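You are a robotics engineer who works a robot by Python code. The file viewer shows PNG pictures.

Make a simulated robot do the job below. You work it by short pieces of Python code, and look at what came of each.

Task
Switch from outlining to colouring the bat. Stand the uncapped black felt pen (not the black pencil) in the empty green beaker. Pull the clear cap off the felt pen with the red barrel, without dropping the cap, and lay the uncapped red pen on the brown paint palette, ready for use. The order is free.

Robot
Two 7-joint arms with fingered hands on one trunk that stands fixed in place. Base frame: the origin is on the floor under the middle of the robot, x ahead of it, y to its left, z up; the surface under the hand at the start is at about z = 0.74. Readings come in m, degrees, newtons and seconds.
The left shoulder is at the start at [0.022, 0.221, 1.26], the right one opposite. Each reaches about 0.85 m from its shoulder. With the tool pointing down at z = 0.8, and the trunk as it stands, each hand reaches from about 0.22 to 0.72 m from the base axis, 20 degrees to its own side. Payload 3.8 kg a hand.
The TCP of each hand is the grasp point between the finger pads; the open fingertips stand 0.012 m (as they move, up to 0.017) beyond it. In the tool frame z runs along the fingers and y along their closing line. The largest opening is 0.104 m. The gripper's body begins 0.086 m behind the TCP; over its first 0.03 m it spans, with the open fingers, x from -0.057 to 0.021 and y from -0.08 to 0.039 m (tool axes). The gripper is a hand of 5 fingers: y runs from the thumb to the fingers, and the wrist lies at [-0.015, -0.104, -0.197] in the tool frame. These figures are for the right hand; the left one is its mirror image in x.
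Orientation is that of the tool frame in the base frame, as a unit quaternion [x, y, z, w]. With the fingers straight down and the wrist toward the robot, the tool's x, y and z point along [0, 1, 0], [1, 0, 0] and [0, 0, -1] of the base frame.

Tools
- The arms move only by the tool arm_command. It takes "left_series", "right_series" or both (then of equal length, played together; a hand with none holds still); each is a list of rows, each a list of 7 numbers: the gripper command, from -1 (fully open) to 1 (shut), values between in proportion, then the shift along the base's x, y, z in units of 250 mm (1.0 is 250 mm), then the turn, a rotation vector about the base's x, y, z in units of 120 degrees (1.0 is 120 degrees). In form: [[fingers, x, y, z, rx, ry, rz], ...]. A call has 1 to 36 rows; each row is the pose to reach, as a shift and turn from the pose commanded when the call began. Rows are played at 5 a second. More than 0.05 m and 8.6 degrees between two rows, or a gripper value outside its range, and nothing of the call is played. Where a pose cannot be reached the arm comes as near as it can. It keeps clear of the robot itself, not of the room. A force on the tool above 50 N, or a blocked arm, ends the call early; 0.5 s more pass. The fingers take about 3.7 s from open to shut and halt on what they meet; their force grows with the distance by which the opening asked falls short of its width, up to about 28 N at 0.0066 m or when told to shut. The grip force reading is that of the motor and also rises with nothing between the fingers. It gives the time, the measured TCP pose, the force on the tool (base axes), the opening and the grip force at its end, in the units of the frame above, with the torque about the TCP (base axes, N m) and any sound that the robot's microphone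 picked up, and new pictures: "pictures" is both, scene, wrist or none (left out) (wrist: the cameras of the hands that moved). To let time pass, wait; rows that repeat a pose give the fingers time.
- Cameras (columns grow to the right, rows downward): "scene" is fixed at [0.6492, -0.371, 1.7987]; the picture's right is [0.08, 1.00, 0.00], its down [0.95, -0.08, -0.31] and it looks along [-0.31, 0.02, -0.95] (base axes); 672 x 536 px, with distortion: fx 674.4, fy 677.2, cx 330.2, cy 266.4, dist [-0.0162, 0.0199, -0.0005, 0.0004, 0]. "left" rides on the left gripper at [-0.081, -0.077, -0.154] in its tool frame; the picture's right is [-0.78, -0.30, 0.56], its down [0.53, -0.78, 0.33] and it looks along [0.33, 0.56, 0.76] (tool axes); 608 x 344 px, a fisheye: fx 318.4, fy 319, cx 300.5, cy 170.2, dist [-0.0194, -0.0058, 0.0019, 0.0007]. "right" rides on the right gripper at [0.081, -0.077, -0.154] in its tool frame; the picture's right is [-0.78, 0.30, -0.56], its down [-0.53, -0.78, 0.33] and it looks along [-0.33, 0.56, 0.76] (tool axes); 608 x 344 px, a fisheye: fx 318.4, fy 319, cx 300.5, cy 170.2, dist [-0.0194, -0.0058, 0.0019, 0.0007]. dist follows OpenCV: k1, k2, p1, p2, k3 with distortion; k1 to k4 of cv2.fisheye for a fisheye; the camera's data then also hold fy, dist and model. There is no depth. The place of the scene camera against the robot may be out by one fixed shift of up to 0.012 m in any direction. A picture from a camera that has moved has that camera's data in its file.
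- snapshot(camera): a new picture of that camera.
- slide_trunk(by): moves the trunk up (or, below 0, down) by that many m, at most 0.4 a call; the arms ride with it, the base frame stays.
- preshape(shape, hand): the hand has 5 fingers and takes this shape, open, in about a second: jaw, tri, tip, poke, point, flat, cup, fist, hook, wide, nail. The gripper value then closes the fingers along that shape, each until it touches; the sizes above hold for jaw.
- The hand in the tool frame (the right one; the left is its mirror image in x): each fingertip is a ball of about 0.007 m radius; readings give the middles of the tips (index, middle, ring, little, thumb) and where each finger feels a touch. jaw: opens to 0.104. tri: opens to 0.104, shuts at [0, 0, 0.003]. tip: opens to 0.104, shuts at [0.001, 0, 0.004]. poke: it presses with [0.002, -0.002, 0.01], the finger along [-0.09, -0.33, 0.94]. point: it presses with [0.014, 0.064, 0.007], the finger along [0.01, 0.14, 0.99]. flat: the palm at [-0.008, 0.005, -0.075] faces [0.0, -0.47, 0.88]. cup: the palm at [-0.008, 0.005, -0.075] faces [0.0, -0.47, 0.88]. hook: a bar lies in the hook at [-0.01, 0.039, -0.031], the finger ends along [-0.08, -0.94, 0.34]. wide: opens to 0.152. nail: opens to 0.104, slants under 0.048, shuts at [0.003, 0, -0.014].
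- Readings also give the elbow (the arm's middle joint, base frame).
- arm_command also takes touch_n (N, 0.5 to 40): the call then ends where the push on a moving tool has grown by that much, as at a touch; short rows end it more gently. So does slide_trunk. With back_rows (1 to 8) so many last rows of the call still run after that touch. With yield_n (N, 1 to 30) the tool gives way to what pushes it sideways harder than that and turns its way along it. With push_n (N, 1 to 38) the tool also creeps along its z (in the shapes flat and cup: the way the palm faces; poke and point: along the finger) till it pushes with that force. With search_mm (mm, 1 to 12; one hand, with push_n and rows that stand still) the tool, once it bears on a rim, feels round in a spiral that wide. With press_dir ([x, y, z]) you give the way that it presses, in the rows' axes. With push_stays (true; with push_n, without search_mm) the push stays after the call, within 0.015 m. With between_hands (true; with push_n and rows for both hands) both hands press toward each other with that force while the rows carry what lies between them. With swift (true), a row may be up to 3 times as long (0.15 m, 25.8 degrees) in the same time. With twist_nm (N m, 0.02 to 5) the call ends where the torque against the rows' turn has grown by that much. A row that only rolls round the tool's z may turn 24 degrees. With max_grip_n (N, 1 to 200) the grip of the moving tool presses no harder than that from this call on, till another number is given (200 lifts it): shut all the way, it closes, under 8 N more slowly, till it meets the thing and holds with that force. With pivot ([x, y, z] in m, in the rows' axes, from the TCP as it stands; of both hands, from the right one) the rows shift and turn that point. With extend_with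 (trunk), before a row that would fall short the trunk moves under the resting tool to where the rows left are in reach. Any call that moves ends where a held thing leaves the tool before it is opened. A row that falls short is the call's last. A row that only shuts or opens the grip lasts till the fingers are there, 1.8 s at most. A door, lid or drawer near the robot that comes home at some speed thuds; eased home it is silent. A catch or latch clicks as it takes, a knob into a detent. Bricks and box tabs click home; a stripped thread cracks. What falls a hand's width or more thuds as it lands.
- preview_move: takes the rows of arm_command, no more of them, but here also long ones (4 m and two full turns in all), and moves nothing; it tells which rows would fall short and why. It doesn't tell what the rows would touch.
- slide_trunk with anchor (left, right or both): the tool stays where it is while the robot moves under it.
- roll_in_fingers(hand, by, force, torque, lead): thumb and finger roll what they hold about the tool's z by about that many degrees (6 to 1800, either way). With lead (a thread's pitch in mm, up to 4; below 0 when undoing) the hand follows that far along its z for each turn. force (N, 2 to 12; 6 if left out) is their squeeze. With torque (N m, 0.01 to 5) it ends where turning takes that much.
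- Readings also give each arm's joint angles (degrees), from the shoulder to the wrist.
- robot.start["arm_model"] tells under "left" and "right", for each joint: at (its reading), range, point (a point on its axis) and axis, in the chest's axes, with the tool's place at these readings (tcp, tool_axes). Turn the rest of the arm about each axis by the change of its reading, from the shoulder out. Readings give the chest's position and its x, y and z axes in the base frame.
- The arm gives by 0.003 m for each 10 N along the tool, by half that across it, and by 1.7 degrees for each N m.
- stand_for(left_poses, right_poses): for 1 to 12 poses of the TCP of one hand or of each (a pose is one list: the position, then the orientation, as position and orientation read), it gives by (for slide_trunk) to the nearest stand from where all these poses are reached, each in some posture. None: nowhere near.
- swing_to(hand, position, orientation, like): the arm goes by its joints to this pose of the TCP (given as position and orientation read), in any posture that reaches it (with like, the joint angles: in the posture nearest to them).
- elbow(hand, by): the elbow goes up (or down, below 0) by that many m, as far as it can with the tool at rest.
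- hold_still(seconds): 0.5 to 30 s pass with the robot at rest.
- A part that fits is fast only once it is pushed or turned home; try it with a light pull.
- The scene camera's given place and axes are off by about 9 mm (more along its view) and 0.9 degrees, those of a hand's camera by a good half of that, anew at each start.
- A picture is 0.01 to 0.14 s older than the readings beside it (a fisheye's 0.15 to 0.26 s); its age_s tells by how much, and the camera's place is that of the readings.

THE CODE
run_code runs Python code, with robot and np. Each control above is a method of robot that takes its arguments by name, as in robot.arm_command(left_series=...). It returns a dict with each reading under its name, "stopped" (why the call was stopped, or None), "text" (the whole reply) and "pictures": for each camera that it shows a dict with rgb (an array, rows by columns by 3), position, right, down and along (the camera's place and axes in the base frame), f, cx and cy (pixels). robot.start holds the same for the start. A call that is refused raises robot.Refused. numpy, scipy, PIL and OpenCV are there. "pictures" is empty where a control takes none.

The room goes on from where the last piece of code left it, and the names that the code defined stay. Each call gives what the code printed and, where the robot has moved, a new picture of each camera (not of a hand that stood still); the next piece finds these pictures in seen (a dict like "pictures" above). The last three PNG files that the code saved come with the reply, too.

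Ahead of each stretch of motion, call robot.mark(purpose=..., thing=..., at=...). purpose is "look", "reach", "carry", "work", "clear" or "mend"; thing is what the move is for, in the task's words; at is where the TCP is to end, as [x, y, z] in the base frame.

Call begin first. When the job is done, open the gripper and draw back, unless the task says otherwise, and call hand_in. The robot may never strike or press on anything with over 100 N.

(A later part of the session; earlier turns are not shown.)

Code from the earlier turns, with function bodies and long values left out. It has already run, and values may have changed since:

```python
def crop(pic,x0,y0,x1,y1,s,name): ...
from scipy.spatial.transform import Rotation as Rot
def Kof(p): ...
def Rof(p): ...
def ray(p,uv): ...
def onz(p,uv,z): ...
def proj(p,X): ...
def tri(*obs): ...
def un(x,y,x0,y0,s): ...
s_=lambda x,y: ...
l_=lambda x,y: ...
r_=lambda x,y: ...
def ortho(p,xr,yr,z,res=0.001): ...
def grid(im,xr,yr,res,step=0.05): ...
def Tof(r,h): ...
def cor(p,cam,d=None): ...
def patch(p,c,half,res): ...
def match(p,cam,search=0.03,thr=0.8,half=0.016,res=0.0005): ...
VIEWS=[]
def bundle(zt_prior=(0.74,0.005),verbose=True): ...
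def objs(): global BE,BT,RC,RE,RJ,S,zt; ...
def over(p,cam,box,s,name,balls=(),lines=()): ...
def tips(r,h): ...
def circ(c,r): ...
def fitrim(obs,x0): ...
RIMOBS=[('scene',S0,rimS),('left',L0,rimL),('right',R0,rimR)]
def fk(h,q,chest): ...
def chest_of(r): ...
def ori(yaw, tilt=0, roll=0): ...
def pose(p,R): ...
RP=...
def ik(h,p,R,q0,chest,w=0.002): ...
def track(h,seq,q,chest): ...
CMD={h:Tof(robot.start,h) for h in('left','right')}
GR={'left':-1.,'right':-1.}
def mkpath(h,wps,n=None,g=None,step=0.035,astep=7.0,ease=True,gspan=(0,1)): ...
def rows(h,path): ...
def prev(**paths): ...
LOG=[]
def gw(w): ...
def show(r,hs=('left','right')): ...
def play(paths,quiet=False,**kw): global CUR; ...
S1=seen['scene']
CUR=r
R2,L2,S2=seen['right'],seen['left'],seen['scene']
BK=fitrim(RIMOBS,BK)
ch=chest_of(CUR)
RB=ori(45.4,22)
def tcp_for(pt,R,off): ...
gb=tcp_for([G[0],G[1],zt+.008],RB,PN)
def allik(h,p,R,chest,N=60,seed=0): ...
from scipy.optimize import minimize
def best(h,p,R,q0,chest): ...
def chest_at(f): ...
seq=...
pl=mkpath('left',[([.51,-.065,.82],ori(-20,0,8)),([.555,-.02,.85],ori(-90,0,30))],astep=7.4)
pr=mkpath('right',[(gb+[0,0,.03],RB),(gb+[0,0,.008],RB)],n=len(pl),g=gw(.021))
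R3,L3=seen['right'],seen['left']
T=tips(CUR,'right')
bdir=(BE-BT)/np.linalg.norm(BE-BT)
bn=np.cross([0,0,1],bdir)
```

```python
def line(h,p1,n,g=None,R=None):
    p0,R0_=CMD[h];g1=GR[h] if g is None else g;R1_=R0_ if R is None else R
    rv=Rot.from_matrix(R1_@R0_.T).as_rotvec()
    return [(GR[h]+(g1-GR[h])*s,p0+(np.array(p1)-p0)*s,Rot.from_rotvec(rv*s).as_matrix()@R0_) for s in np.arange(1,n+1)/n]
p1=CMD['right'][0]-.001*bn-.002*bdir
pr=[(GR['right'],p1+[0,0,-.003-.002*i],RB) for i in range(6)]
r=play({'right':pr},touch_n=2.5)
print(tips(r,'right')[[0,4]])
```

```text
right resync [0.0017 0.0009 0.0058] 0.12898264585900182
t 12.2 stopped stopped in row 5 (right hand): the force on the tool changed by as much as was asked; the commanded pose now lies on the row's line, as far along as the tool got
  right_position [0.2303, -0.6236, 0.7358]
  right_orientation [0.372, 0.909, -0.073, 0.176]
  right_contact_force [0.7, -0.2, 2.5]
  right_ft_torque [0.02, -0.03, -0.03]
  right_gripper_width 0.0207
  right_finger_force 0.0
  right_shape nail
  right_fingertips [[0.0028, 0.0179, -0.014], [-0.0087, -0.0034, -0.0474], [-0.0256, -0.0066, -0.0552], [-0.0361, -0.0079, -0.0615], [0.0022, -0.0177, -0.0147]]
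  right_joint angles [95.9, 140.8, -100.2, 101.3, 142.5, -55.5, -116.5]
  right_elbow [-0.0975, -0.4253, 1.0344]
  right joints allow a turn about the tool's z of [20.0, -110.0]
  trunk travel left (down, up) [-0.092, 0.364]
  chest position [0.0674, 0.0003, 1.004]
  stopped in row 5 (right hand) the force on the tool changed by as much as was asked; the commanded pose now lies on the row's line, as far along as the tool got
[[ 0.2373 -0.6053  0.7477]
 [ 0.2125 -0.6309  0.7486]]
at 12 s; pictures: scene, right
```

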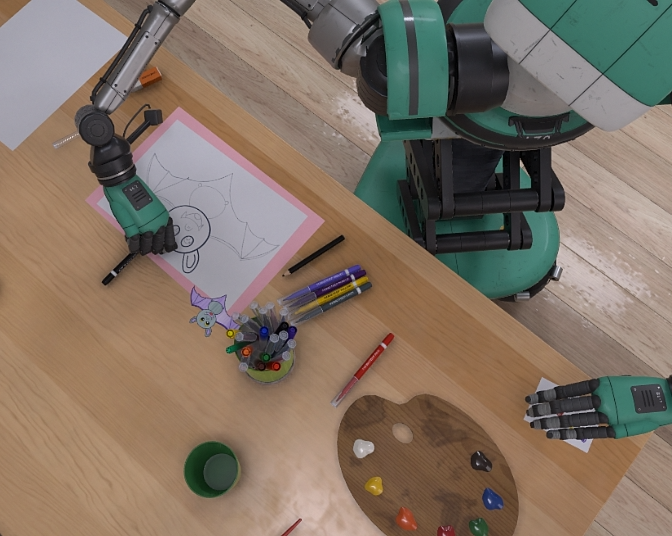

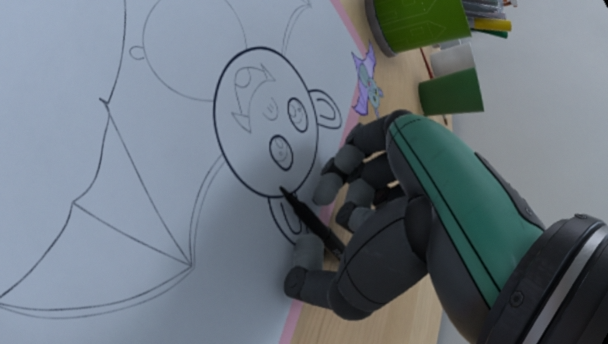

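```python
def hold(h,n,g=None): return [(GR[h] if g is None else g,CMD[h][0],CMD[h][1])]*n
r=play({'right':hold('right',2,1.0)},max_grip_n=8,push_n=2,press_dir=[0,0,-1])
print(tips(r,'right')[[0,4]])
```

```text
right resync [-0.0013 -0.0006  0.0003] 0.0
t 14.1 stopped None
  right_position [0.229, -0.6242, 0.7361]
  right_orientation [0.372, 0.909, -0.073, 0.176]
  right_contact_force [-0.3, 0.8, 1.2]
  right_mean force [0.63, 0.63, 2.11]
  right_ft_torque [0.02, 0.0, 0.02]
  right_gripper_width 0.0027
  right_finger_force 7.1
  right_shape nail
  right_fingertips [[0.0036, 0.0067, -0.0127], [-0.0091, -0.0043, -0.0533], [-0.0252, -0.0083, -0.0615], [-0.0355, -0.0083, -0.0671], [0.0027, -0.0117, -0.015]]
  right_touch [[-0.0002, 0.0001, -0.0082], None, None, None, [0.0004, -0.0072, -0.0085]]
  right_joint angles [95.9, 140.9, -100.0, 101.3, 142.5, -55.6, -116.5]
  right_elbow [-0.0975, -0.4253, 1.0344]
  right joints allow a turn about the tool's z of [20.0, -110.0]
  trunk travel left (down, up) [-0.092, 0.364]
  chest position [0.0674, 0.0003, 1.004]
[[ 0.2279 -0.6137  0.7465]
 [ 0.215  -0.6268  0.749 ]]
at 14 s; pictures: scene, right
```

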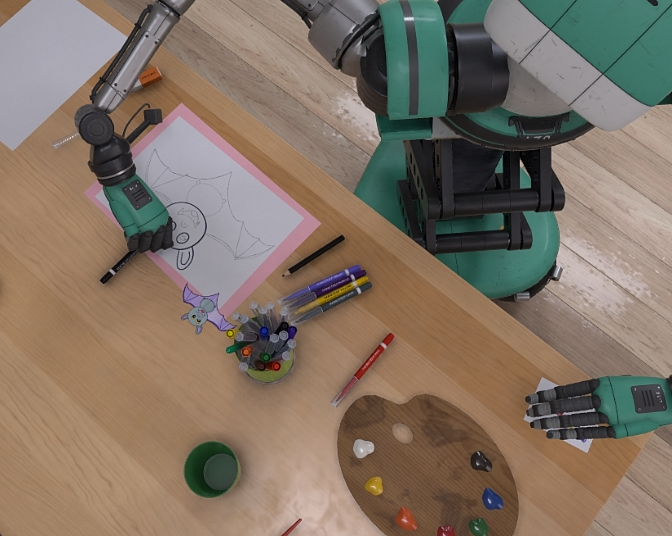

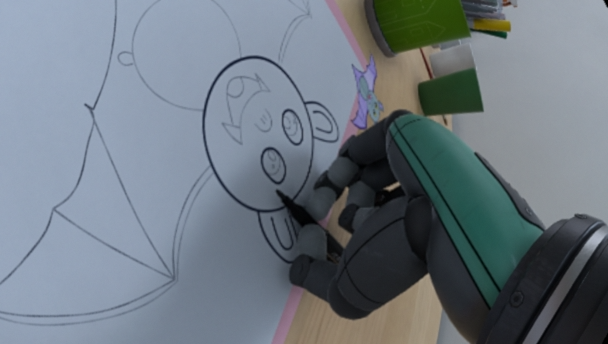

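```python
over(seen['right'],'right',(220,110,420,330),5,'a.png',[],[np.linspace(BT,BE,20)])
```

```text
at 14 s; pictures: a.png
```

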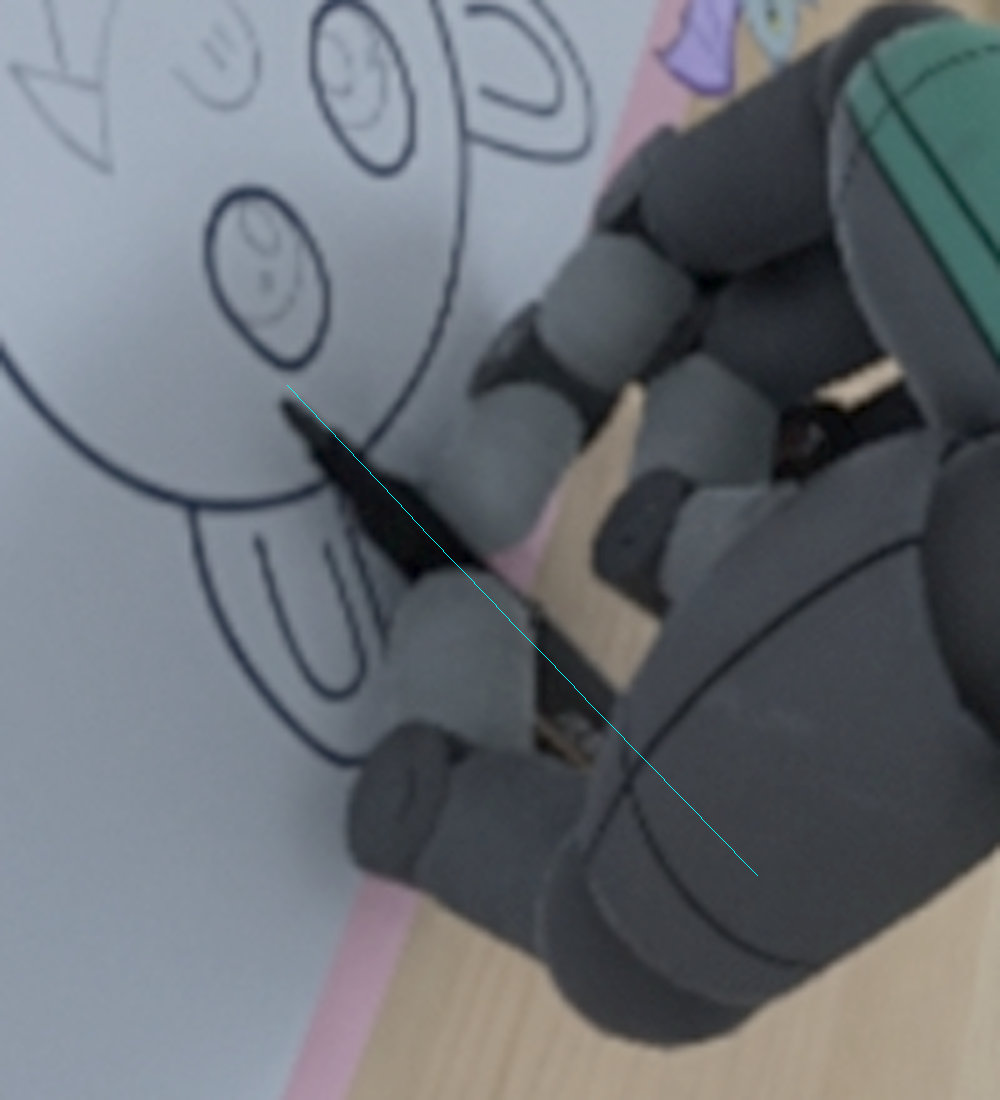

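```python
BK=fitrim(RIMOBS,BK)
robot.mark(purpose='carry',thing='uncapped black felt pen',at=[float(BK[0]),float(BK[1]),0.85])
r=play({'right':line('right',CMD['right'][0]+[0,0,.04],5)})
```

```text
[ 0.6038 -0.5079  0.8417  0.0363] 0.0038452675285189017
right err [0.0009 0.0006 0.    ] 0.0
t 15.6 stopped None
  right_position [0.2299, -0.6236, 0.7761]
  right_orientation [0.372, 0.909, -0.073, 0.176]
  right_contact_force [0.1, -0.2, 0.9]
  right_ft_torque [0.05, 0.01, 0.01]
  right_gripper_width 0.0026
  right_finger_force 3.7
  right_shape nail
  right_fingertips [[0.0036, 0.0067, -0.0127], [-0.009, -0.0036, -0.055], [-0.0253, -0.0046, -0.0626], [-0.0375, -0.0071, -0.0683], [0.0027, -0.0117, -0.015]]
  right_touch [[0.0011, 0.0018, -0.0096], None, None, None, [0.0007, -0.0059, -0.0086]]
  right_joint angles [93.8, 143.1, -93.7, 102.4, 143.0, -59.4, -113.0]
  right_elbow [-0.102, -0.4206, 1.0521]
  right joints allow a turn about the tool's z of [10.0, -110.0]
  trunk travel left (down, up) [-0.092, 0.364]
  chest position [0.0674, 0.0001, 1.004]
at 16 s; pictures: scene, right
```

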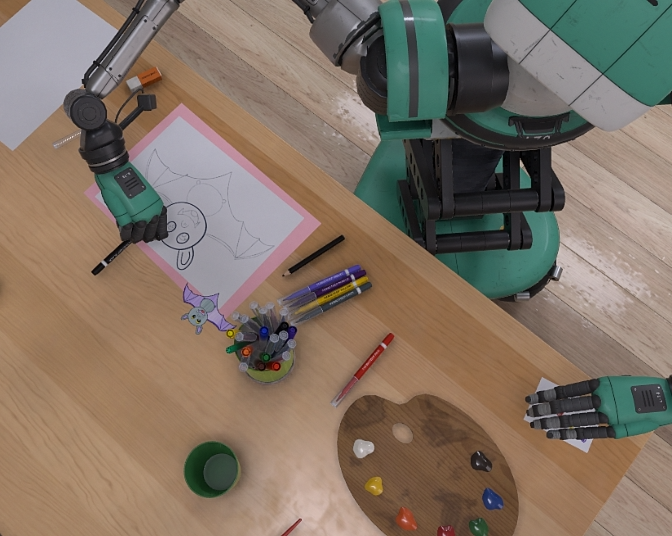

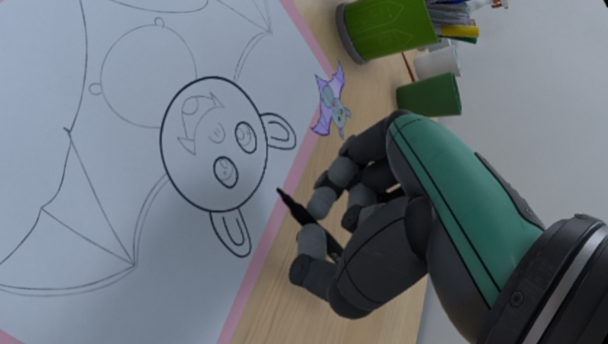

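```python
R4,S4=seen['right'],seen['scene']
over(R4,'right',(250,160,370,290),8,'a.png')
crop(S4,80,200,200,300,8,'b.png')
L4=robot.snapshot(camera='left')['pictures']['left']
crop(L4,380,0,500,60,8,'c.png')
```

```text
at 16 s; pictures: a.png, b.png, c.png
```

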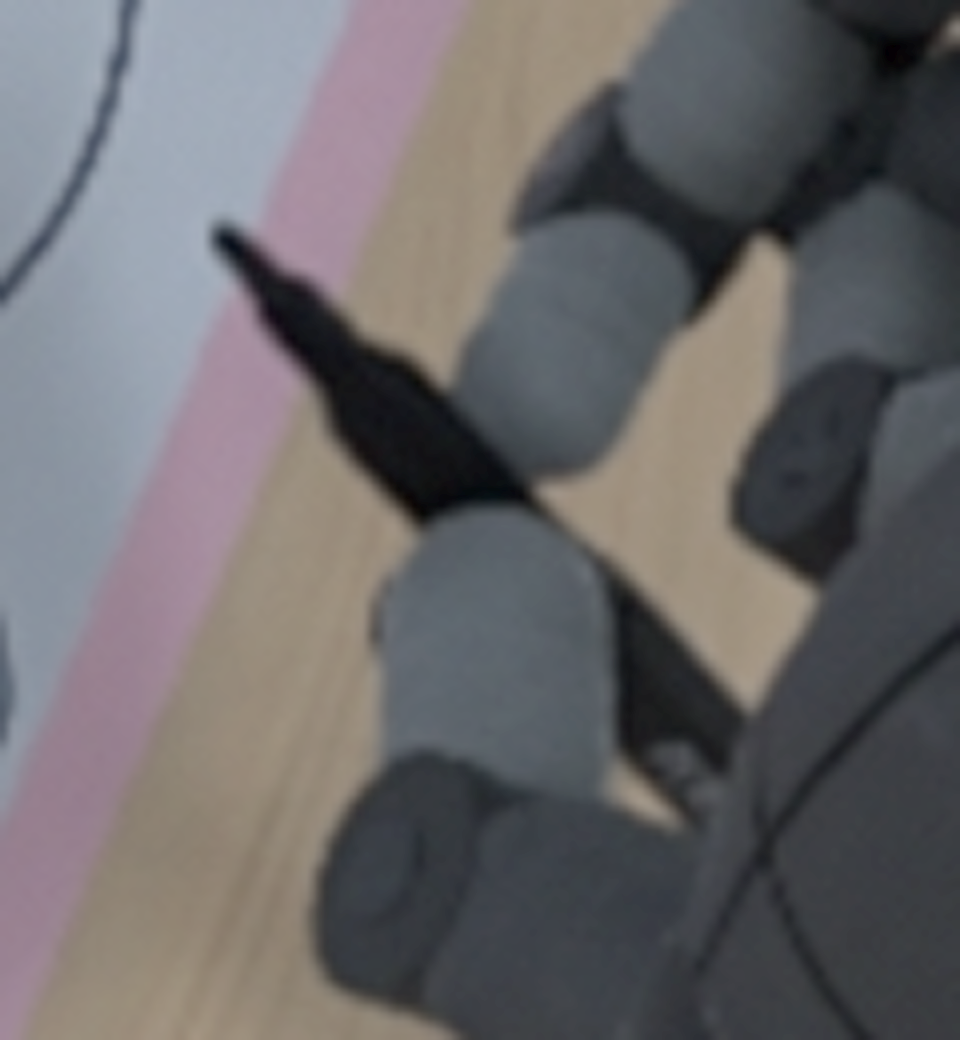

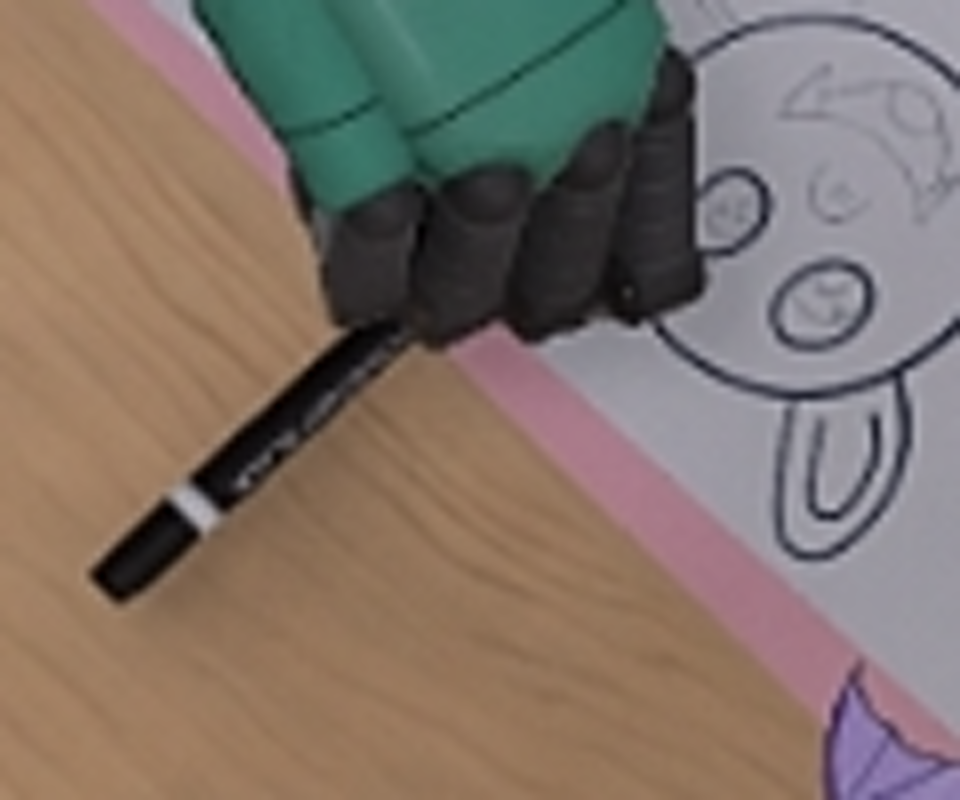

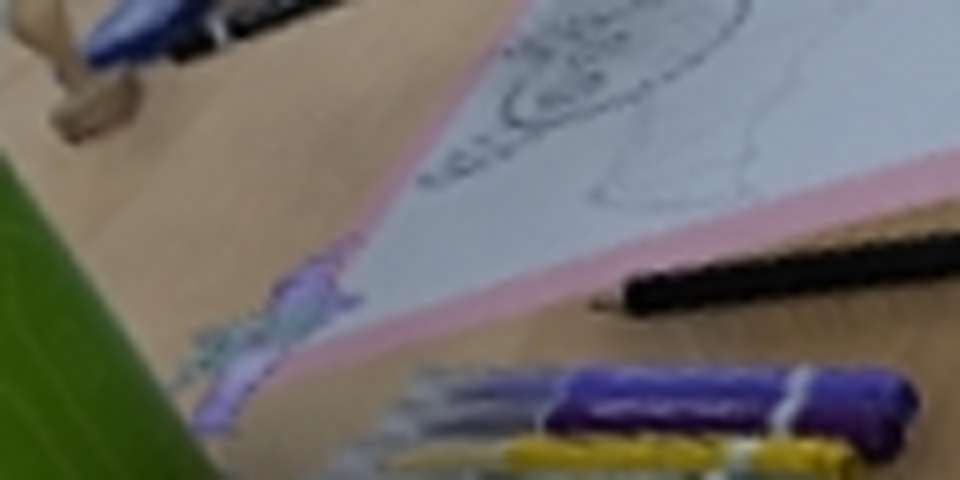

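```python
t,R=Tof(CUR,'right')
ring,e=tri((cor(S4,'scene'),un(193,507,80,200,8)),(cor(L4,'left'),un(220,30,380,0,8)));print(ring,e)
gp=t+R@np.array([.001,-.002,-.009]);d=(ring-gp);print(np.linalg.norm(d));d/=np.linalg.norm(d);print('dir',d,'tool',R.T@d)
print('tip pred',proj(cor(R4,'right'),gp-d*.036),un(217,228,250,160,8))
print('thing beyond',onz(cor(L4,'left'),un(95,120,380,0,8),.74))
PD=R.T@d;PG=np.array([.001,-.002,-.009]);PEND=PG+PD*.101
RI=ori(-30,-58);print('pen dir at insertion',RI@PD)
bc=np.array([BK[0],BK[1],0])
dI=RI@PD
gI=bc+np.array([-dI[0],-dI[1],0])*.06+[0,0,.85]
tI=gI-RI@PG;print('tcp',tI,'end',tI+RI@PEND)
HP={'midDIP':([-.012,.006,-.03],.009),'midPIP':([-.012,.032,-.035],.011),'ringDIP':([-.028,.004,-.038],.009),'ringPIP':([-.03,.03,-.04],.011),'litDIP':([-.042,.003,-.044],.009),'litPIP':([-.047,.027,-.047],.011),'litMCP':([-.047,.025,-.09],.012),'idxDIP':([.005,.027,-.02],.009),'idxPIP':([.009,.045,-.037],.011),'thIP':([.005,-.033,-.022],.01),'thMCP':([.0,-.04,-.05],.014)}
for k,(p_,r_r) in HP.items():
    w=tI+RI@np.array(p_);rad=np.hypot(*(w[:2]-BK[:2]));print(k,w,'rad %.3f'%rad,'rim clearance %.3f'%(np.hypot(rad-BK[3],w[2]-BK[2])-r_r))
pr=mkpath('right',[([.33,-.64,.90],ori(25,0)),([.50,-.60,.975],ori(-10,-38)),(tI+[0,0,.125],RI)],step=.032,astep=6);print(len(pr));prev(right=pr)
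q=np.array(CUR['right_joint angles'])
HOLD=np.array([.44,-.43])
def armclear(q,chest):
    t,R,pts=fk('right',q,chest);sg=np.vstack([np.linspace(pts[3],pts[5],15),np.linspace(pts[5],t+R@[-.015,0,-.08],6)])
    return np.min(np.hypot(np.maximum(np.hypot(*(sg[:,:2]-HOLD).T)-.055,0),np.maximum(sg[:,2]-.9,0)))
for g,p_,R_ in pr+[(1,tI+[0,0,.06],RI),(1,tI,RI)]:
    q,e=ik('right',p_,R_,q,ch);print(q.round(0),round(e,4),p_+R_@PEND,round(armclear(q,ch),3))
```

```text
[ 0.2821 -0.6771  0.7879] [0.006 0.006]
0.07907675407995853
dir [ 0.7158 -0.6966  0.0482] tool [-0.9444  0.0054  0.3288]
tip pred [274.8851 193.3638] (276.6875, 188.0625)
thing beyond [ 0.3022 -0.9032  0.74  ]
pen dir at insertion [-0.1062 -0.1946 -0.9751]
tcp [ 0.6154 -0.4911  0.8444] end [ 0.5994 -0.5159  0.7515]
midDIP [ 0.6047 -0.5217  0.8501] rad 0.014 rim clearance 0.015
midPIP [ 0.6251 -0.5383  0.8528] rad 0.037 rim clearance 0.000
ringDIP [ 0.5953 -0.5339  0.8408] rad 0.027 rim clearance 0.000
ringPIP [ 0.6165 -0.5493  0.8401] rad 0.043 rim clearance -0.004
litDIP [ 0.5882 -0.5442  0.8321] rad 0.039 rim clearance 0.001
litPIP [ 0.6064 -0.5607  0.8294] rad 0.053 rim clearance 0.010
litMCP [ 0.5864 -0.5913  0.8522] rad 0.085 rim clearance 0.038
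idxDIP [ 0.6316 -0.517   0.8592] rad 0.029 rim clearance 0.010
idxPIP [ 0.6411 -0.5367  0.8716] rad 0.047 rim clearance 0.021
thIP [ 0.5788 -0.4885  0.8603] rad 0.032 rim clearance 0.009
thMCP [ 0.5596 -0.5078  0.8709] rad 0.044 rim clearance 0.016
22
every row is in reach
right fingertips at the last pose, as now bent (base frame): [[0.616, -0.502, 0.98], [0.586, -0.534, 0.991], [0.577, -0.546, 0.982], [0.57, -0.554, 0.974], [0.599, -0.494, 0.98]]
[  94.  142.  -93.  102.  142.  -60. -111.] 0.0 [ 0.2985 -0.6942  0.7914] 0.232
[  94.  141.  -91.  101.  141.  -61. -107.] 0.0 [ 0.3035 -0.6977  0.7988] 0.228
[  93.  139.  -88.  100.  141.  -63. -101.] 0.0 [ 0.3118 -0.7033  0.8109] 0.222
[ 92. 136. -83.  97. 140. -66. -93.] 0.0 [ 0.3234 -0.7103  0.8276] 0.214
[ 89. 132. -77.  93. 140. -69. -83.] 0.0 [ 0.3379 -0.7176  0.8471] 0.208
[ 85. 128. -70.  88. 139. -73. -74.] 0.0 [ 0.3528 -0.7231  0.864 ] 0.207
[ 81. 123. -64.  83. 137. -76. -65.] 0.0 [ 0.3672 -0.726   0.8751] 0.207
[ 79. 118. -59.  77. 137. -79. -57.] 0.0 [ 0.3818 -0.7258  0.8819] 0.211
[ 77. 114. -54.  72. 136. -81. -50.] 0.0 [ 0.3961 -0.7229  0.8882] 0.215
[ 75. 109. -48.  68. 134. -84. -42.] 0.0 [ 0.4103 -0.7174  0.8937] 0.219
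[ 73. 105. -42.  64. 132. -85. -35.] 0.0 [ 0.4245 -0.7097  0.8981] 0.222
[ 72. 100. -35.  61. 128. -87. -27.] 0.0 [ 0.4392 -0.6997  0.9011] 0.224
[ 73.  95. -30.  58. 122. -89. -19.] 0.0 [ 0.4546 -0.6876  0.9022] 0.225
[ 75.  90. -27.  57. 117. -89. -11.] 0.0 [ 0.4708 -0.6737  0.9012] 0.224
[ 77.  87. -26.  56. 115. -88.  -4.] 0.0 [ 0.4883 -0.6582  0.8978] 0.222
[ 74.  89. -29.  60. 121. -79.   2.] 0.0 [ 0.5114 -0.6367  0.8932] 0.213
[ 71.  91. -33.  67. 128. -69.   8.] 0.0 [ 0.5355 -0.607   0.8888] 0.2
[ 69.  93. -36.  73. 131. -59.  14.] 0.0 [ 0.5581 -0.5755  0.8847] 0.186
[ 68.  94. -38.  78. 131. -52.  20.] 0.0 [ 0.5761 -0.5495  0.8813] 0.176
[ 68.  94. -38.  81. 130. -47.  25.] 0.0 [ 0.589  -0.5308  0.8787] 0.169
[ 67.  93. -38.  83. 128. -44.  28.] 0.0 [ 0.5968 -0.5196  0.8771] 0.164
[ 67.  93. -38.  84. 128. -43.  29.] 0.0 [ 0.5994 -0.5159  0.8765] 0.162
[ 65.  95. -48.  85. 140. -34.  17.] 0.0 [ 0.5994 -0.5159  0.8115] 0.122
[ 63.  93. -55.  84. 151. -29.   4.] 0.0 [ 0.5994 -0.5159  0.7515] 0.102
at 16 s; pictures: scene
```

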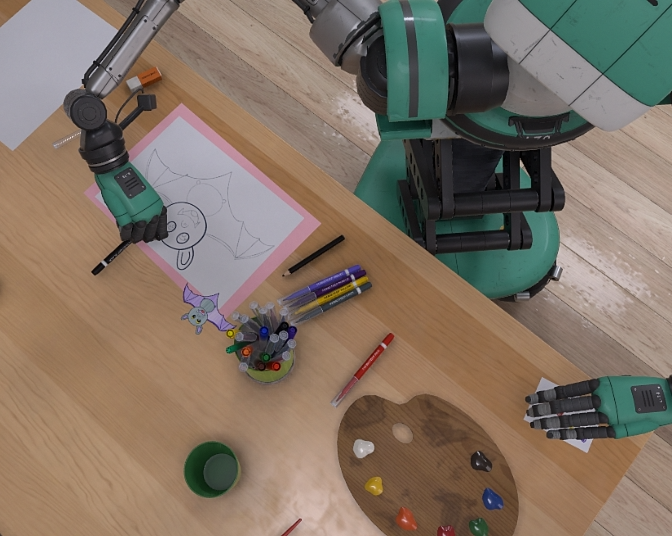

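```python
def onplane_tool(p,cam,uv,r,h,x):
    t,R=Tof(r,h);o,d=ray(cor(p,cam),uv);o=R.T@(o-t);d=R.T@d;return o+d*(x-o[0])/d[0],d
for k,uv,x in[('idxPIP',(725,745),.009),('midPIP',(590,765),-.009),('ringPIP',(470,755),-.027),('litPIP',(360,725),-.044),('idxDIP',(660,795),.005),('idxMCP',(715,480),.013),('midMCP',(615,545),-.008),('ringMCP',(490,570),-.027),('litMCP',(360,580),-.047)]:
    print(k,*onplane_tool(S1,'scene',un(*uv,20,50,7),LOG[0],'right',x))
for k,uv,x in[('midDIP',(805,470),-.001),('midPIP',(870,150),0.0),('idxDIP',(570,160),.013),('thIP',(380,865),.013)]:
    print(k,*onplane_tool(R4,'right',un(*uv,250,160,8),CUR,'right',x))
print('ringPIP',onplane_tool(R2,'right',un(805,540,180,60,4),{'right_position':[0.2229,-0.6204,0.7914],'right_orientation':[0.376,0.901,-0.082,0.2]},'right',-.018)[0])
```

```text
idxPIP [ 0.009   0.0483 -0.0352] [ 0.5034 -0.5104  0.6972]
midPIP [-0.009   0.0351 -0.0302] [ 0.4819 -0.5247  0.7018]
ringPIP [-0.027   0.026  -0.0357] [ 0.4652 -0.5398  0.7015]
litPIP [-0.044   0.0192 -0.047 ] [ 0.4518 -0.5554  0.6982]
idxDIP [ 0.005   0.0375 -0.0167] [ 0.4895 -0.5131  0.7051]
idxMCP [ 0.013   0.0379 -0.0857] [ 0.5242 -0.5389  0.6594]
midMCP [-0.008   0.0379 -0.0822] [ 0.5043 -0.5444  0.6703]
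ringMCP [-0.027   0.0302 -0.0807] [ 0.4839 -0.5564  0.6754]
litMCP [-0.047   0.0234 -0.0838] [ 0.4641 -0.57    0.678 ]
midDIP [-0.001  -0.0027 -0.0416] [-0.5311  0.4676  0.7066]
midPIP [ 0.      0.0229 -0.0414] [-0.4869  0.576   0.6566]
idxDIP [ 0.013   0.0203 -0.0237] [-0.4033  0.5462  0.7341]
thIP [ 0.013  -0.0357 -0.0292] [-0.4758  0.2877  0.8312]
ringPIP [-0.018   0.0248 -0.0408]
at 16 s; pictures: none, as the robot has not moved
```

```python
HP={'midDIP':([-.009,.003,-.036],.011),'midPIP':([-.009,.028,-.036],.012),'ringDIP':([-.026,.0,-.041],.011),'ringM':([-.027,.012,-.04],.011),'ringPIP':([-.027,.024,-.039],.012),'litDIP':([-.04,-.003,-.048],.011),'litPIP':([-.044,.018,-.046],.012),'litM':([-.046,.02,-.065],.011),'litMCP':([-.047,.023,-.085],.012),'idxDIP':([.005,.031,-.021],.01),'idxPIP':([.009,.046,-.036],.012),'thIP':([.004,-.041,-.023],.012),'thMCP':([.0,-.04,-.05],.015)}
HC=np.array([v[0] for v in HP.values()]);HR=np.array([v[1] for v in HP.values()])
def clear(t,R):
    w=t+HC@R.T;rad=np.hypot(*(w[:,:2]-BK[:2]).T);return np.hypot(rad-BK[3],np.maximum(w[:,2]-BK[2],0))-HR
def pclear(t,R):
    w=t+np.linspace(PG,PEND,6)@R.T;rad=np.hypot(*(w[:,:2]-BK[:2]).T);return np.interp(w[:,2],[.742,.842],[.027,.035])-rad-.005
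for yaw in(-30,):
  for lean in(10,16,20):
    def mk(x): return np.array([BK[0],BK[1],.85])+x[:3]*.01,ori(yaw,x[3]*10,x[4]*10)
    s=minimize(lambda x:100*(mk(x)[0]+mk(x)[1]@PEND)[2],[0,0,0,-5.8,0],method='SLSQP',constraints={'type':'ineq','fun':lambda x:np.r_[100*(clear(*mk(x))-.008),100*(pclear(*mk(x))-.007),10*(-(mk(x)[1]@PD)[2]-np.cos(np.radians(lean)))]})
    t_,R_=mk(s.x);print(lean,s.x,'end',t_+R_@PEND,'grip',t_+R_@PG,clear(t_,R_).round(3))
```

```text
10 [-0.205  -1.5265  0.1434 -7.4738 -0.0997] end [ 0.5982 -0.5229  0.754 ] grip [ 0.5958 -0.5295  0.8548] [0.008 0.015 0.014 0.015 0.018 0.024 0.026 0.045 0.064 0.014 0.031 0.012 0.027]
16 [-0.205  -1.5265  0.1434 -7.4738 -0.0997] end [ 0.5982 -0.5229  0.754 ] grip [ 0.5958 -0.5295  0.8548] [0.008 0.015 0.014 0.015 0.018 0.024 0.026 0.045 0.064 0.014 0.031 0.012 0.027]
20 [-0.205  -1.5265  0.1434 -7.4738 -0.0997] end [ 0.5982 -0.5229  0.754 ] grip [ 0.5958 -0.5295  0.8548] [0.008 0.015 0.014 0.015 0.018 0.024 0.026 0.045 0.064 0.014 0.031 0.012 0.027]
at 16 s; pictures: none, as the robot has not moved
```

```python
RI=ori(-30,-72);gI=np.array([BK[0]-.007,BK[1]-.018,.854]);tI=gI-RI@PG
print(clear(tI,RI).round(3),pclear(tI,RI))
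robot.mark(purpose='carry',thing='uncapped black felt pen',at=[float(v) for v in tI])
pr=mkpath('right',[([.33,-.635,.895],ori(25,-5)),([.49,-.60,.965],ori(-10,-48)),(tI+[0,0,.115],RI)],step=.032,astep=6.3);print(len(pr))
r=play({'right':pr})
```

```text
[0.006 0.013 0.011 0.012 0.015 0.022 0.024 0.043 0.062 0.012 0.029 0.011 0.025] [0.0107 0.0104 0.0092 0.008  0.0068 0.0056]
22
right err [-0.0002  0.0008 -0.0009] 0.33
t 20.5 stopped None
  right_position [0.6024, -0.519, 0.9644]
  right_orientation [0.7, 0.404, 0.511, -0.292]
  right_contact_force [0.4, 0.1, -0.6]
  right_ft_torque [0.01, 0.0, 0.03]
  right_gripper_width 0.0015
  right_finger_force 7.6
  right_shape nail
  right_fingertips [[0.0052, 0.0066, -0.0122], [-0.0095, -0.0015, -0.0589], [-0.0236, -0.0037, -0.0642], [-0.0374, -0.0046, -0.0701], [0.0023, -0.0124, -0.0139]]
  right_touch [[0.0002, 0.0008, -0.0094], None, None, None, [0.001, -0.006, -0.0087]]
  right_joint angles [66.8, 97.5, -49.6, 79.7, 164.5, -39.1, 4.5]
  right_elbow [0.1044, -0.5148, 1.0157]
  right joints allow a turn about the tool's z of [90.0, 0.0]
  trunk travel left (down, up) [-0.092, 0.364]
  chest position [0.0674, 0.0, 1.0041]
at 20 s; pictures: scene, right
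```

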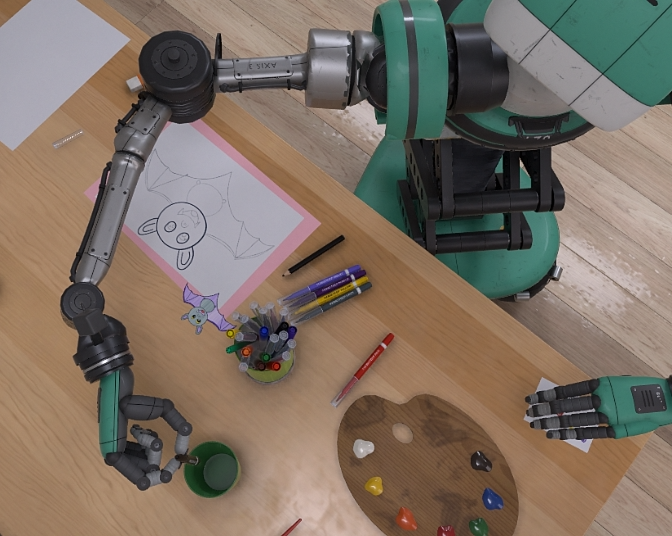

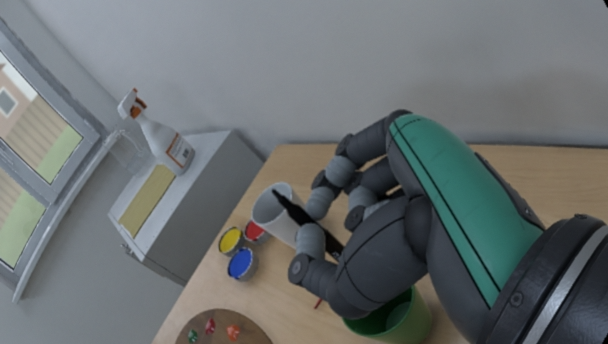

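```python
R5,S5=seen['right'],seen['scene'];L5=robot.snapshot(camera='left')['pictures']['left']
t,R=Tof(CUR,'right');pen=np.linspace(t+R@(PG-PD*.036),t+R@PEND,10)
over(S5,'scene',(90,385,260,510),7,'a.png',[(t+R@c,r_r) for c,r_r in zip(HC,HR)],[pen,circ(BK[:3],BK[3])])
over(L5,'left',(200,0,380,130),6,'b.png',[],[pen,circ(BK[:3],BK[3])])
pr=mkpath('right',[(tI+[0,0,.012],RI)],step=.02);prev(right=pr)
for y in(-30,-36,-42): print(best('right',tI,ori(y,-72),CUR['right_joint angles'],ch))
```

```text
every row is in reach
right fingertips at the last pose, as now bent (base frame): [[0.603, -0.532, 0.872], [0.571, -0.569, 0.872], [0.564, -0.577, 0.859], [0.559, -0.584, 0.849], [0.585, -0.524, 0.87]]
(array([ 162.,   95., -153.,   76.,  170.,  -37.,  -11.]), np.float64(-5.8), np.float64(0.0))
(array([ 155.,  101., -142.,   83.,  159.,  -29.,   -3.]), np.float64(4.7), np.float64(0.0))
(array([ 147.,  103., -135.,   90.,  152.,  -20.,    6.]), np.float64(12.3), np.float64(0.0))
at 20 s; pictures: scene, a.png, b.png
```

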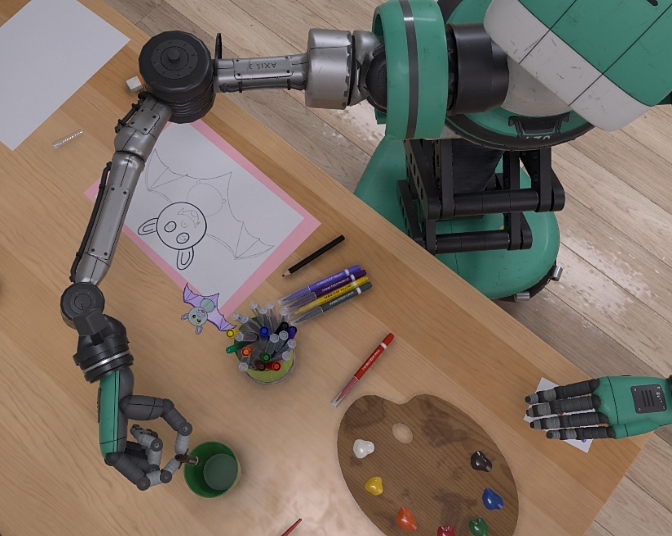

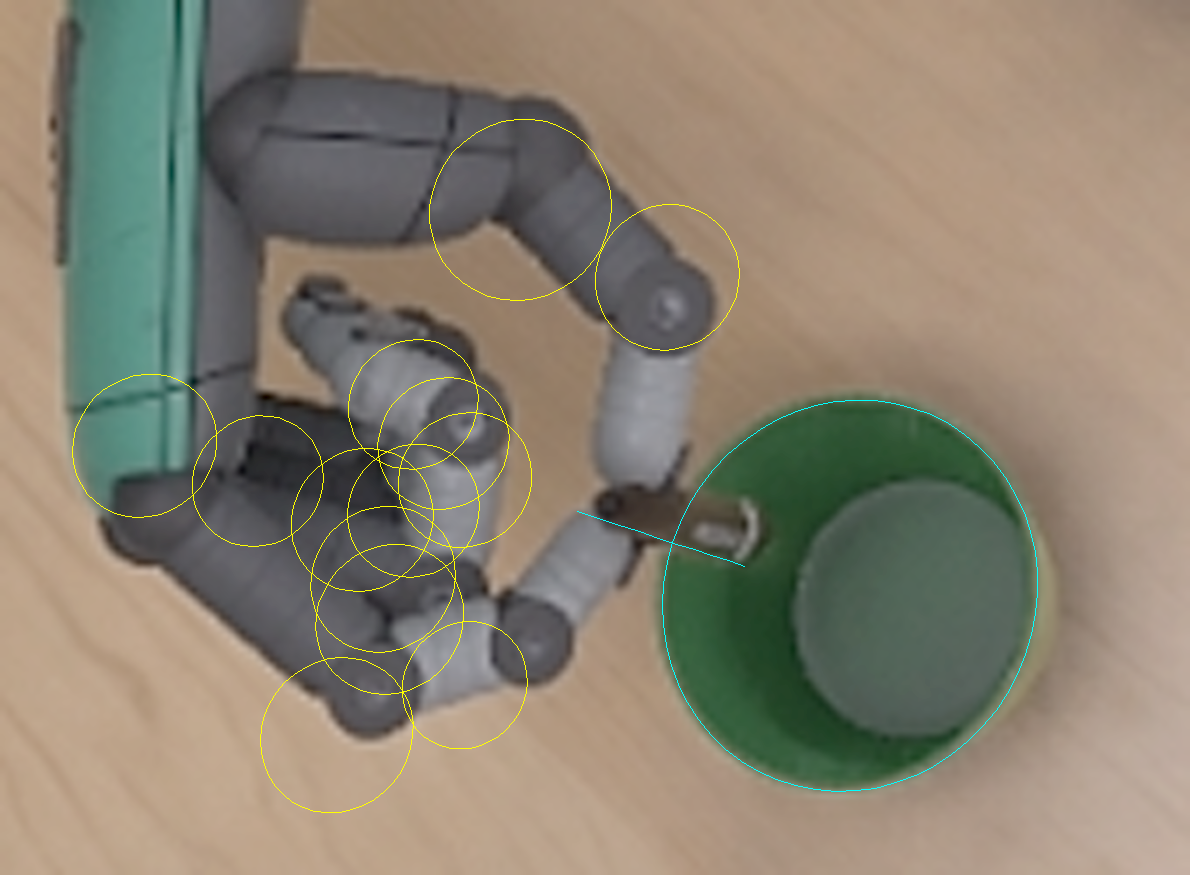

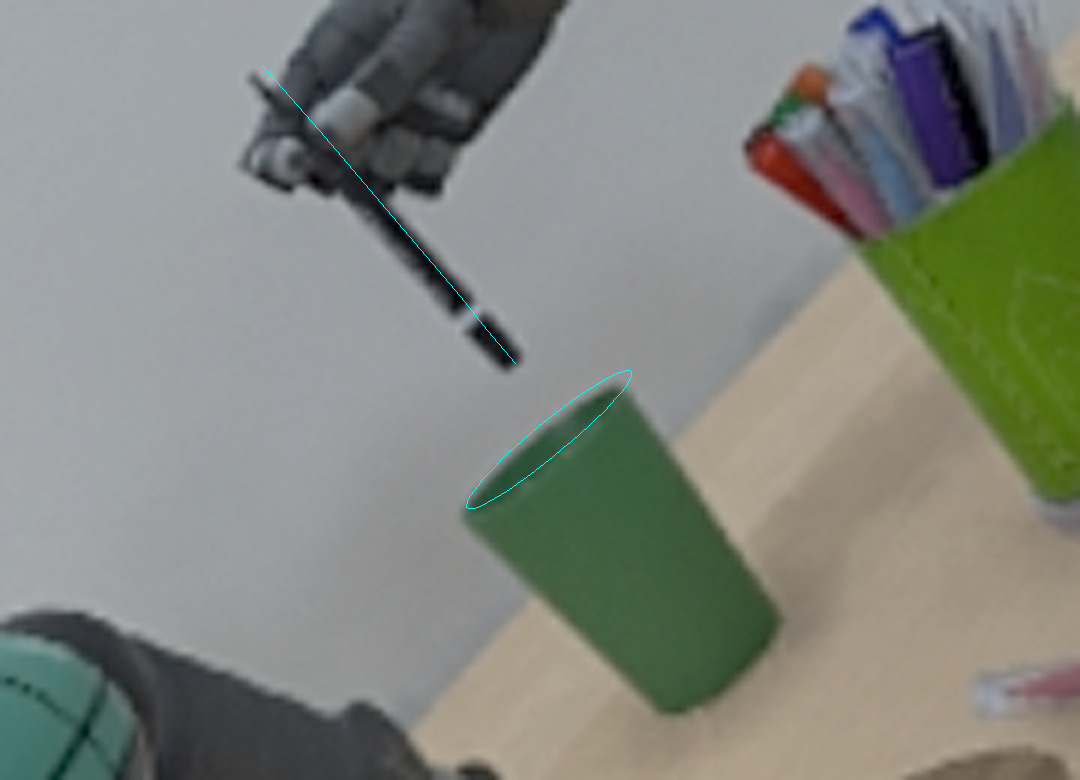

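```python
RI=ori(-40,-72);gI=np.array([BK[0]-.005,BK[1]-.018,.855]);tI=gI-RI@PG
print(clear(tI,RI).round(3),pclear(tI,RI))
pr=mkpath('right',[(tI,RI)],step=.014);print(len(pr));prev(right=pr)
r=play({'right':pr})
L6=robot.snapshot(camera='left')['pictures']['left']
over(L6,'left',(250,20,370,130),8,'b.png')
S6=robot.snapshot(camera='scene')['pictures']['scene']
over(S6,'scene',(120,400,260,520),8,'a.png')
```

```text
[0.006 0.014 0.009 0.012 0.016 0.02  0.023 0.043 0.061 0.014 0.032 0.01  0.022] [0.0113 0.0111 0.0098 0.0085 0.0072 0.0059]
10
every row is in reach
right fingertips at the last pose, as now bent (base frame): [[0.603, -0.533, 0.861], [0.566, -0.564, 0.861], [0.557, -0.571, 0.848], [0.551, -0.577, 0.838], [0.588, -0.522, 0.859]]
right err [-0.0006  0.0003  0.    ] 0.46
t 22.8 stopped None
  right_position [0.605, -0.5206, 0.8513]
  right_orientation [0.731, 0.342, 0.536, -0.249]
  right_contact_force [-0.5, 0.3, -0.2]
  right_ft_torque [-0.02, 0.03, 0.01]
  right_gripper_width 0.0015
  right_finger_force 8.4
  right_shape nail
  right_fingertips [[0.0047, 0.0062, -0.0132], [-0.0095, -0.0015, -0.0589], [-0.0236, -0.0037, -0.0642], [-0.0374, -0.0046, -0.0701], [0.0023, -0.0124, -0.0139]]
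  right_touch [[0.0008, 0.0017, -0.0088], None, None, None, [0.0015, -0.0059, -0.0089]]
  right_joint angles [139.0, 100.0, -129.6, 87.4, 165.1, -21.8, -5.3]
  right_elbow [0.0904, -0.5093, 0.9607]
  right joints allow a turn about the tool's z of [0.0, 0.0]
  trunk travel left (down, up) [-0.092, 0.364]
  chest position [0.0676, -0.0001, 1.0041]
at 23 s; pictures: scene, right, b.png, a.png
```

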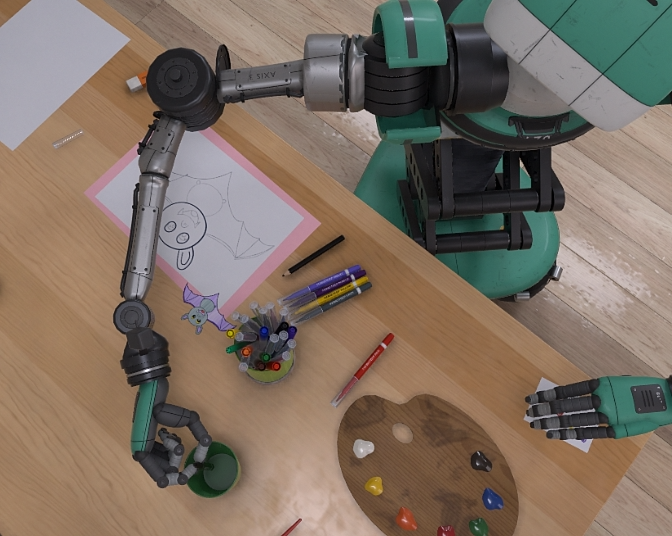

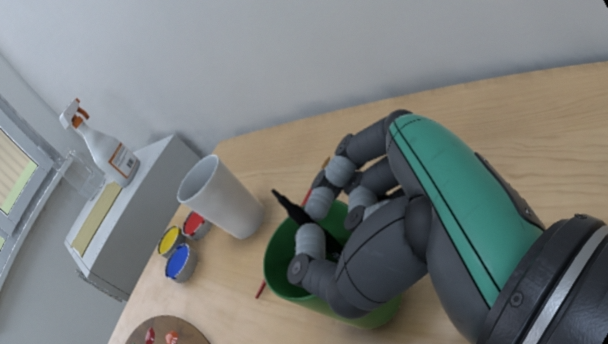

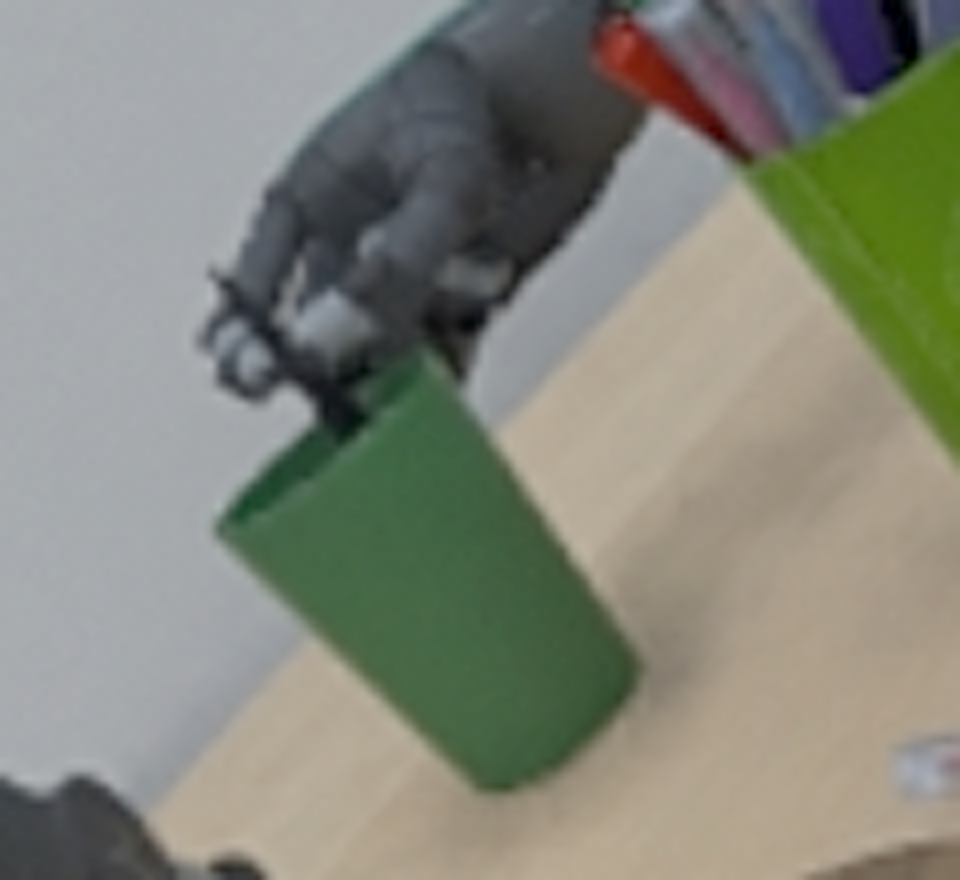

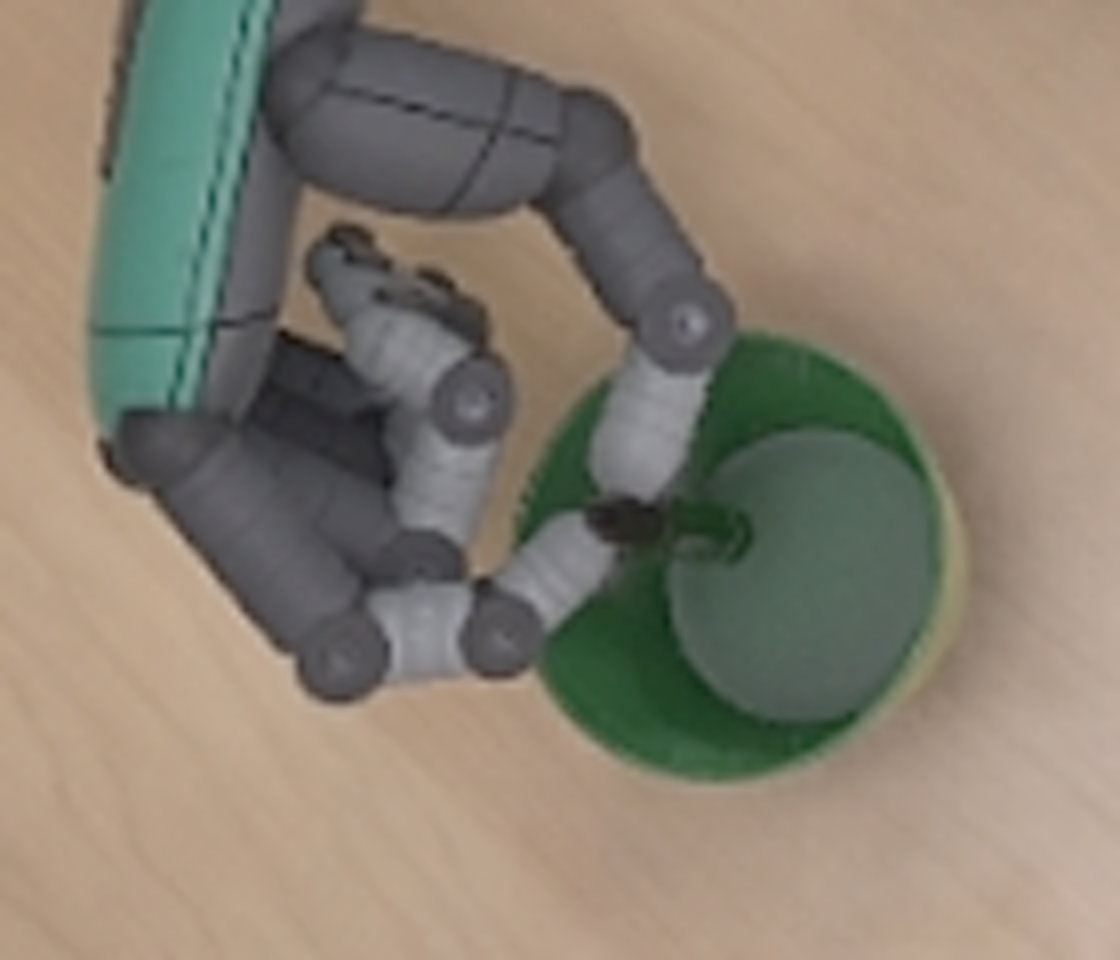

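```python
up=tI+[-.004,-.004,.07]
robot.mark(purpose='clear',thing='uncapped black felt pen',at=[float(v) for v in up])
pr=[(1.0,tI+[0,0,-.003],RI),(gw(.03),tI+[0,0,-.003],RI)]
r=play({'right':pr})
print(r['text'][-300:])
S7=robot.snapshot(camera='scene')['pictures']['scene']
over(S7,'scene',(120,400,260,520),8,'a.png')
```

```text
right err [-0.0003  0.0018  0.0008] 0.37
t 24.4 stopped None
  right_position [0.6053, -0.5191, 0.8491]
  right_orientation [0.731, 0.342, 0.535, -0.249]
  right_contact_force [0.5, 0.0, 0.5]
  right_ft_torque [0.0, -0.01, 0.0]
  right_gripper_width 0.0297
  right_finger_force 0.1
  right_shape nail
  right_fingertips [[0.0022, 0.0219, -0.0128], [-0.0087, -0.0028, -0.0487], [-0.0246, -0.0072, -0.0566], [-0.0372, -0.0083, -0.063], [0.0024, -0.0227, -0.0159]]
  right_joint angles [140.6, 100.2, -131.3, 87.4, 165.0, -21.7, -5.6]
  right_elbow [0.0886, -0.5088, 0.9613]
  right joints allow a turn about the tool's z of [0.0, 0.0]
  trunk travel left (down, up) [-0.092, 0.364]
  chest position [0.0675, 0.0, 1.0041]
-131.3, 87.4, 165.0, -21.7, -5.6]
right_elbow: [0.0886, -0.5088, 0.9613]
right joints allow a turn about the tool's z of: [0.0, 0.0]
trunk travel left (down, up): [-0.092, 0.364]
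chest position: [0.0675, 0.0, 1.0041]
chest axes: [[0.9413, 0.0, -0.3377], [0.0, 1.0, 0.0001], [0.3377, -0.0001, 0.9413]]
at 24 s; pictures: scene, right, a.png
```

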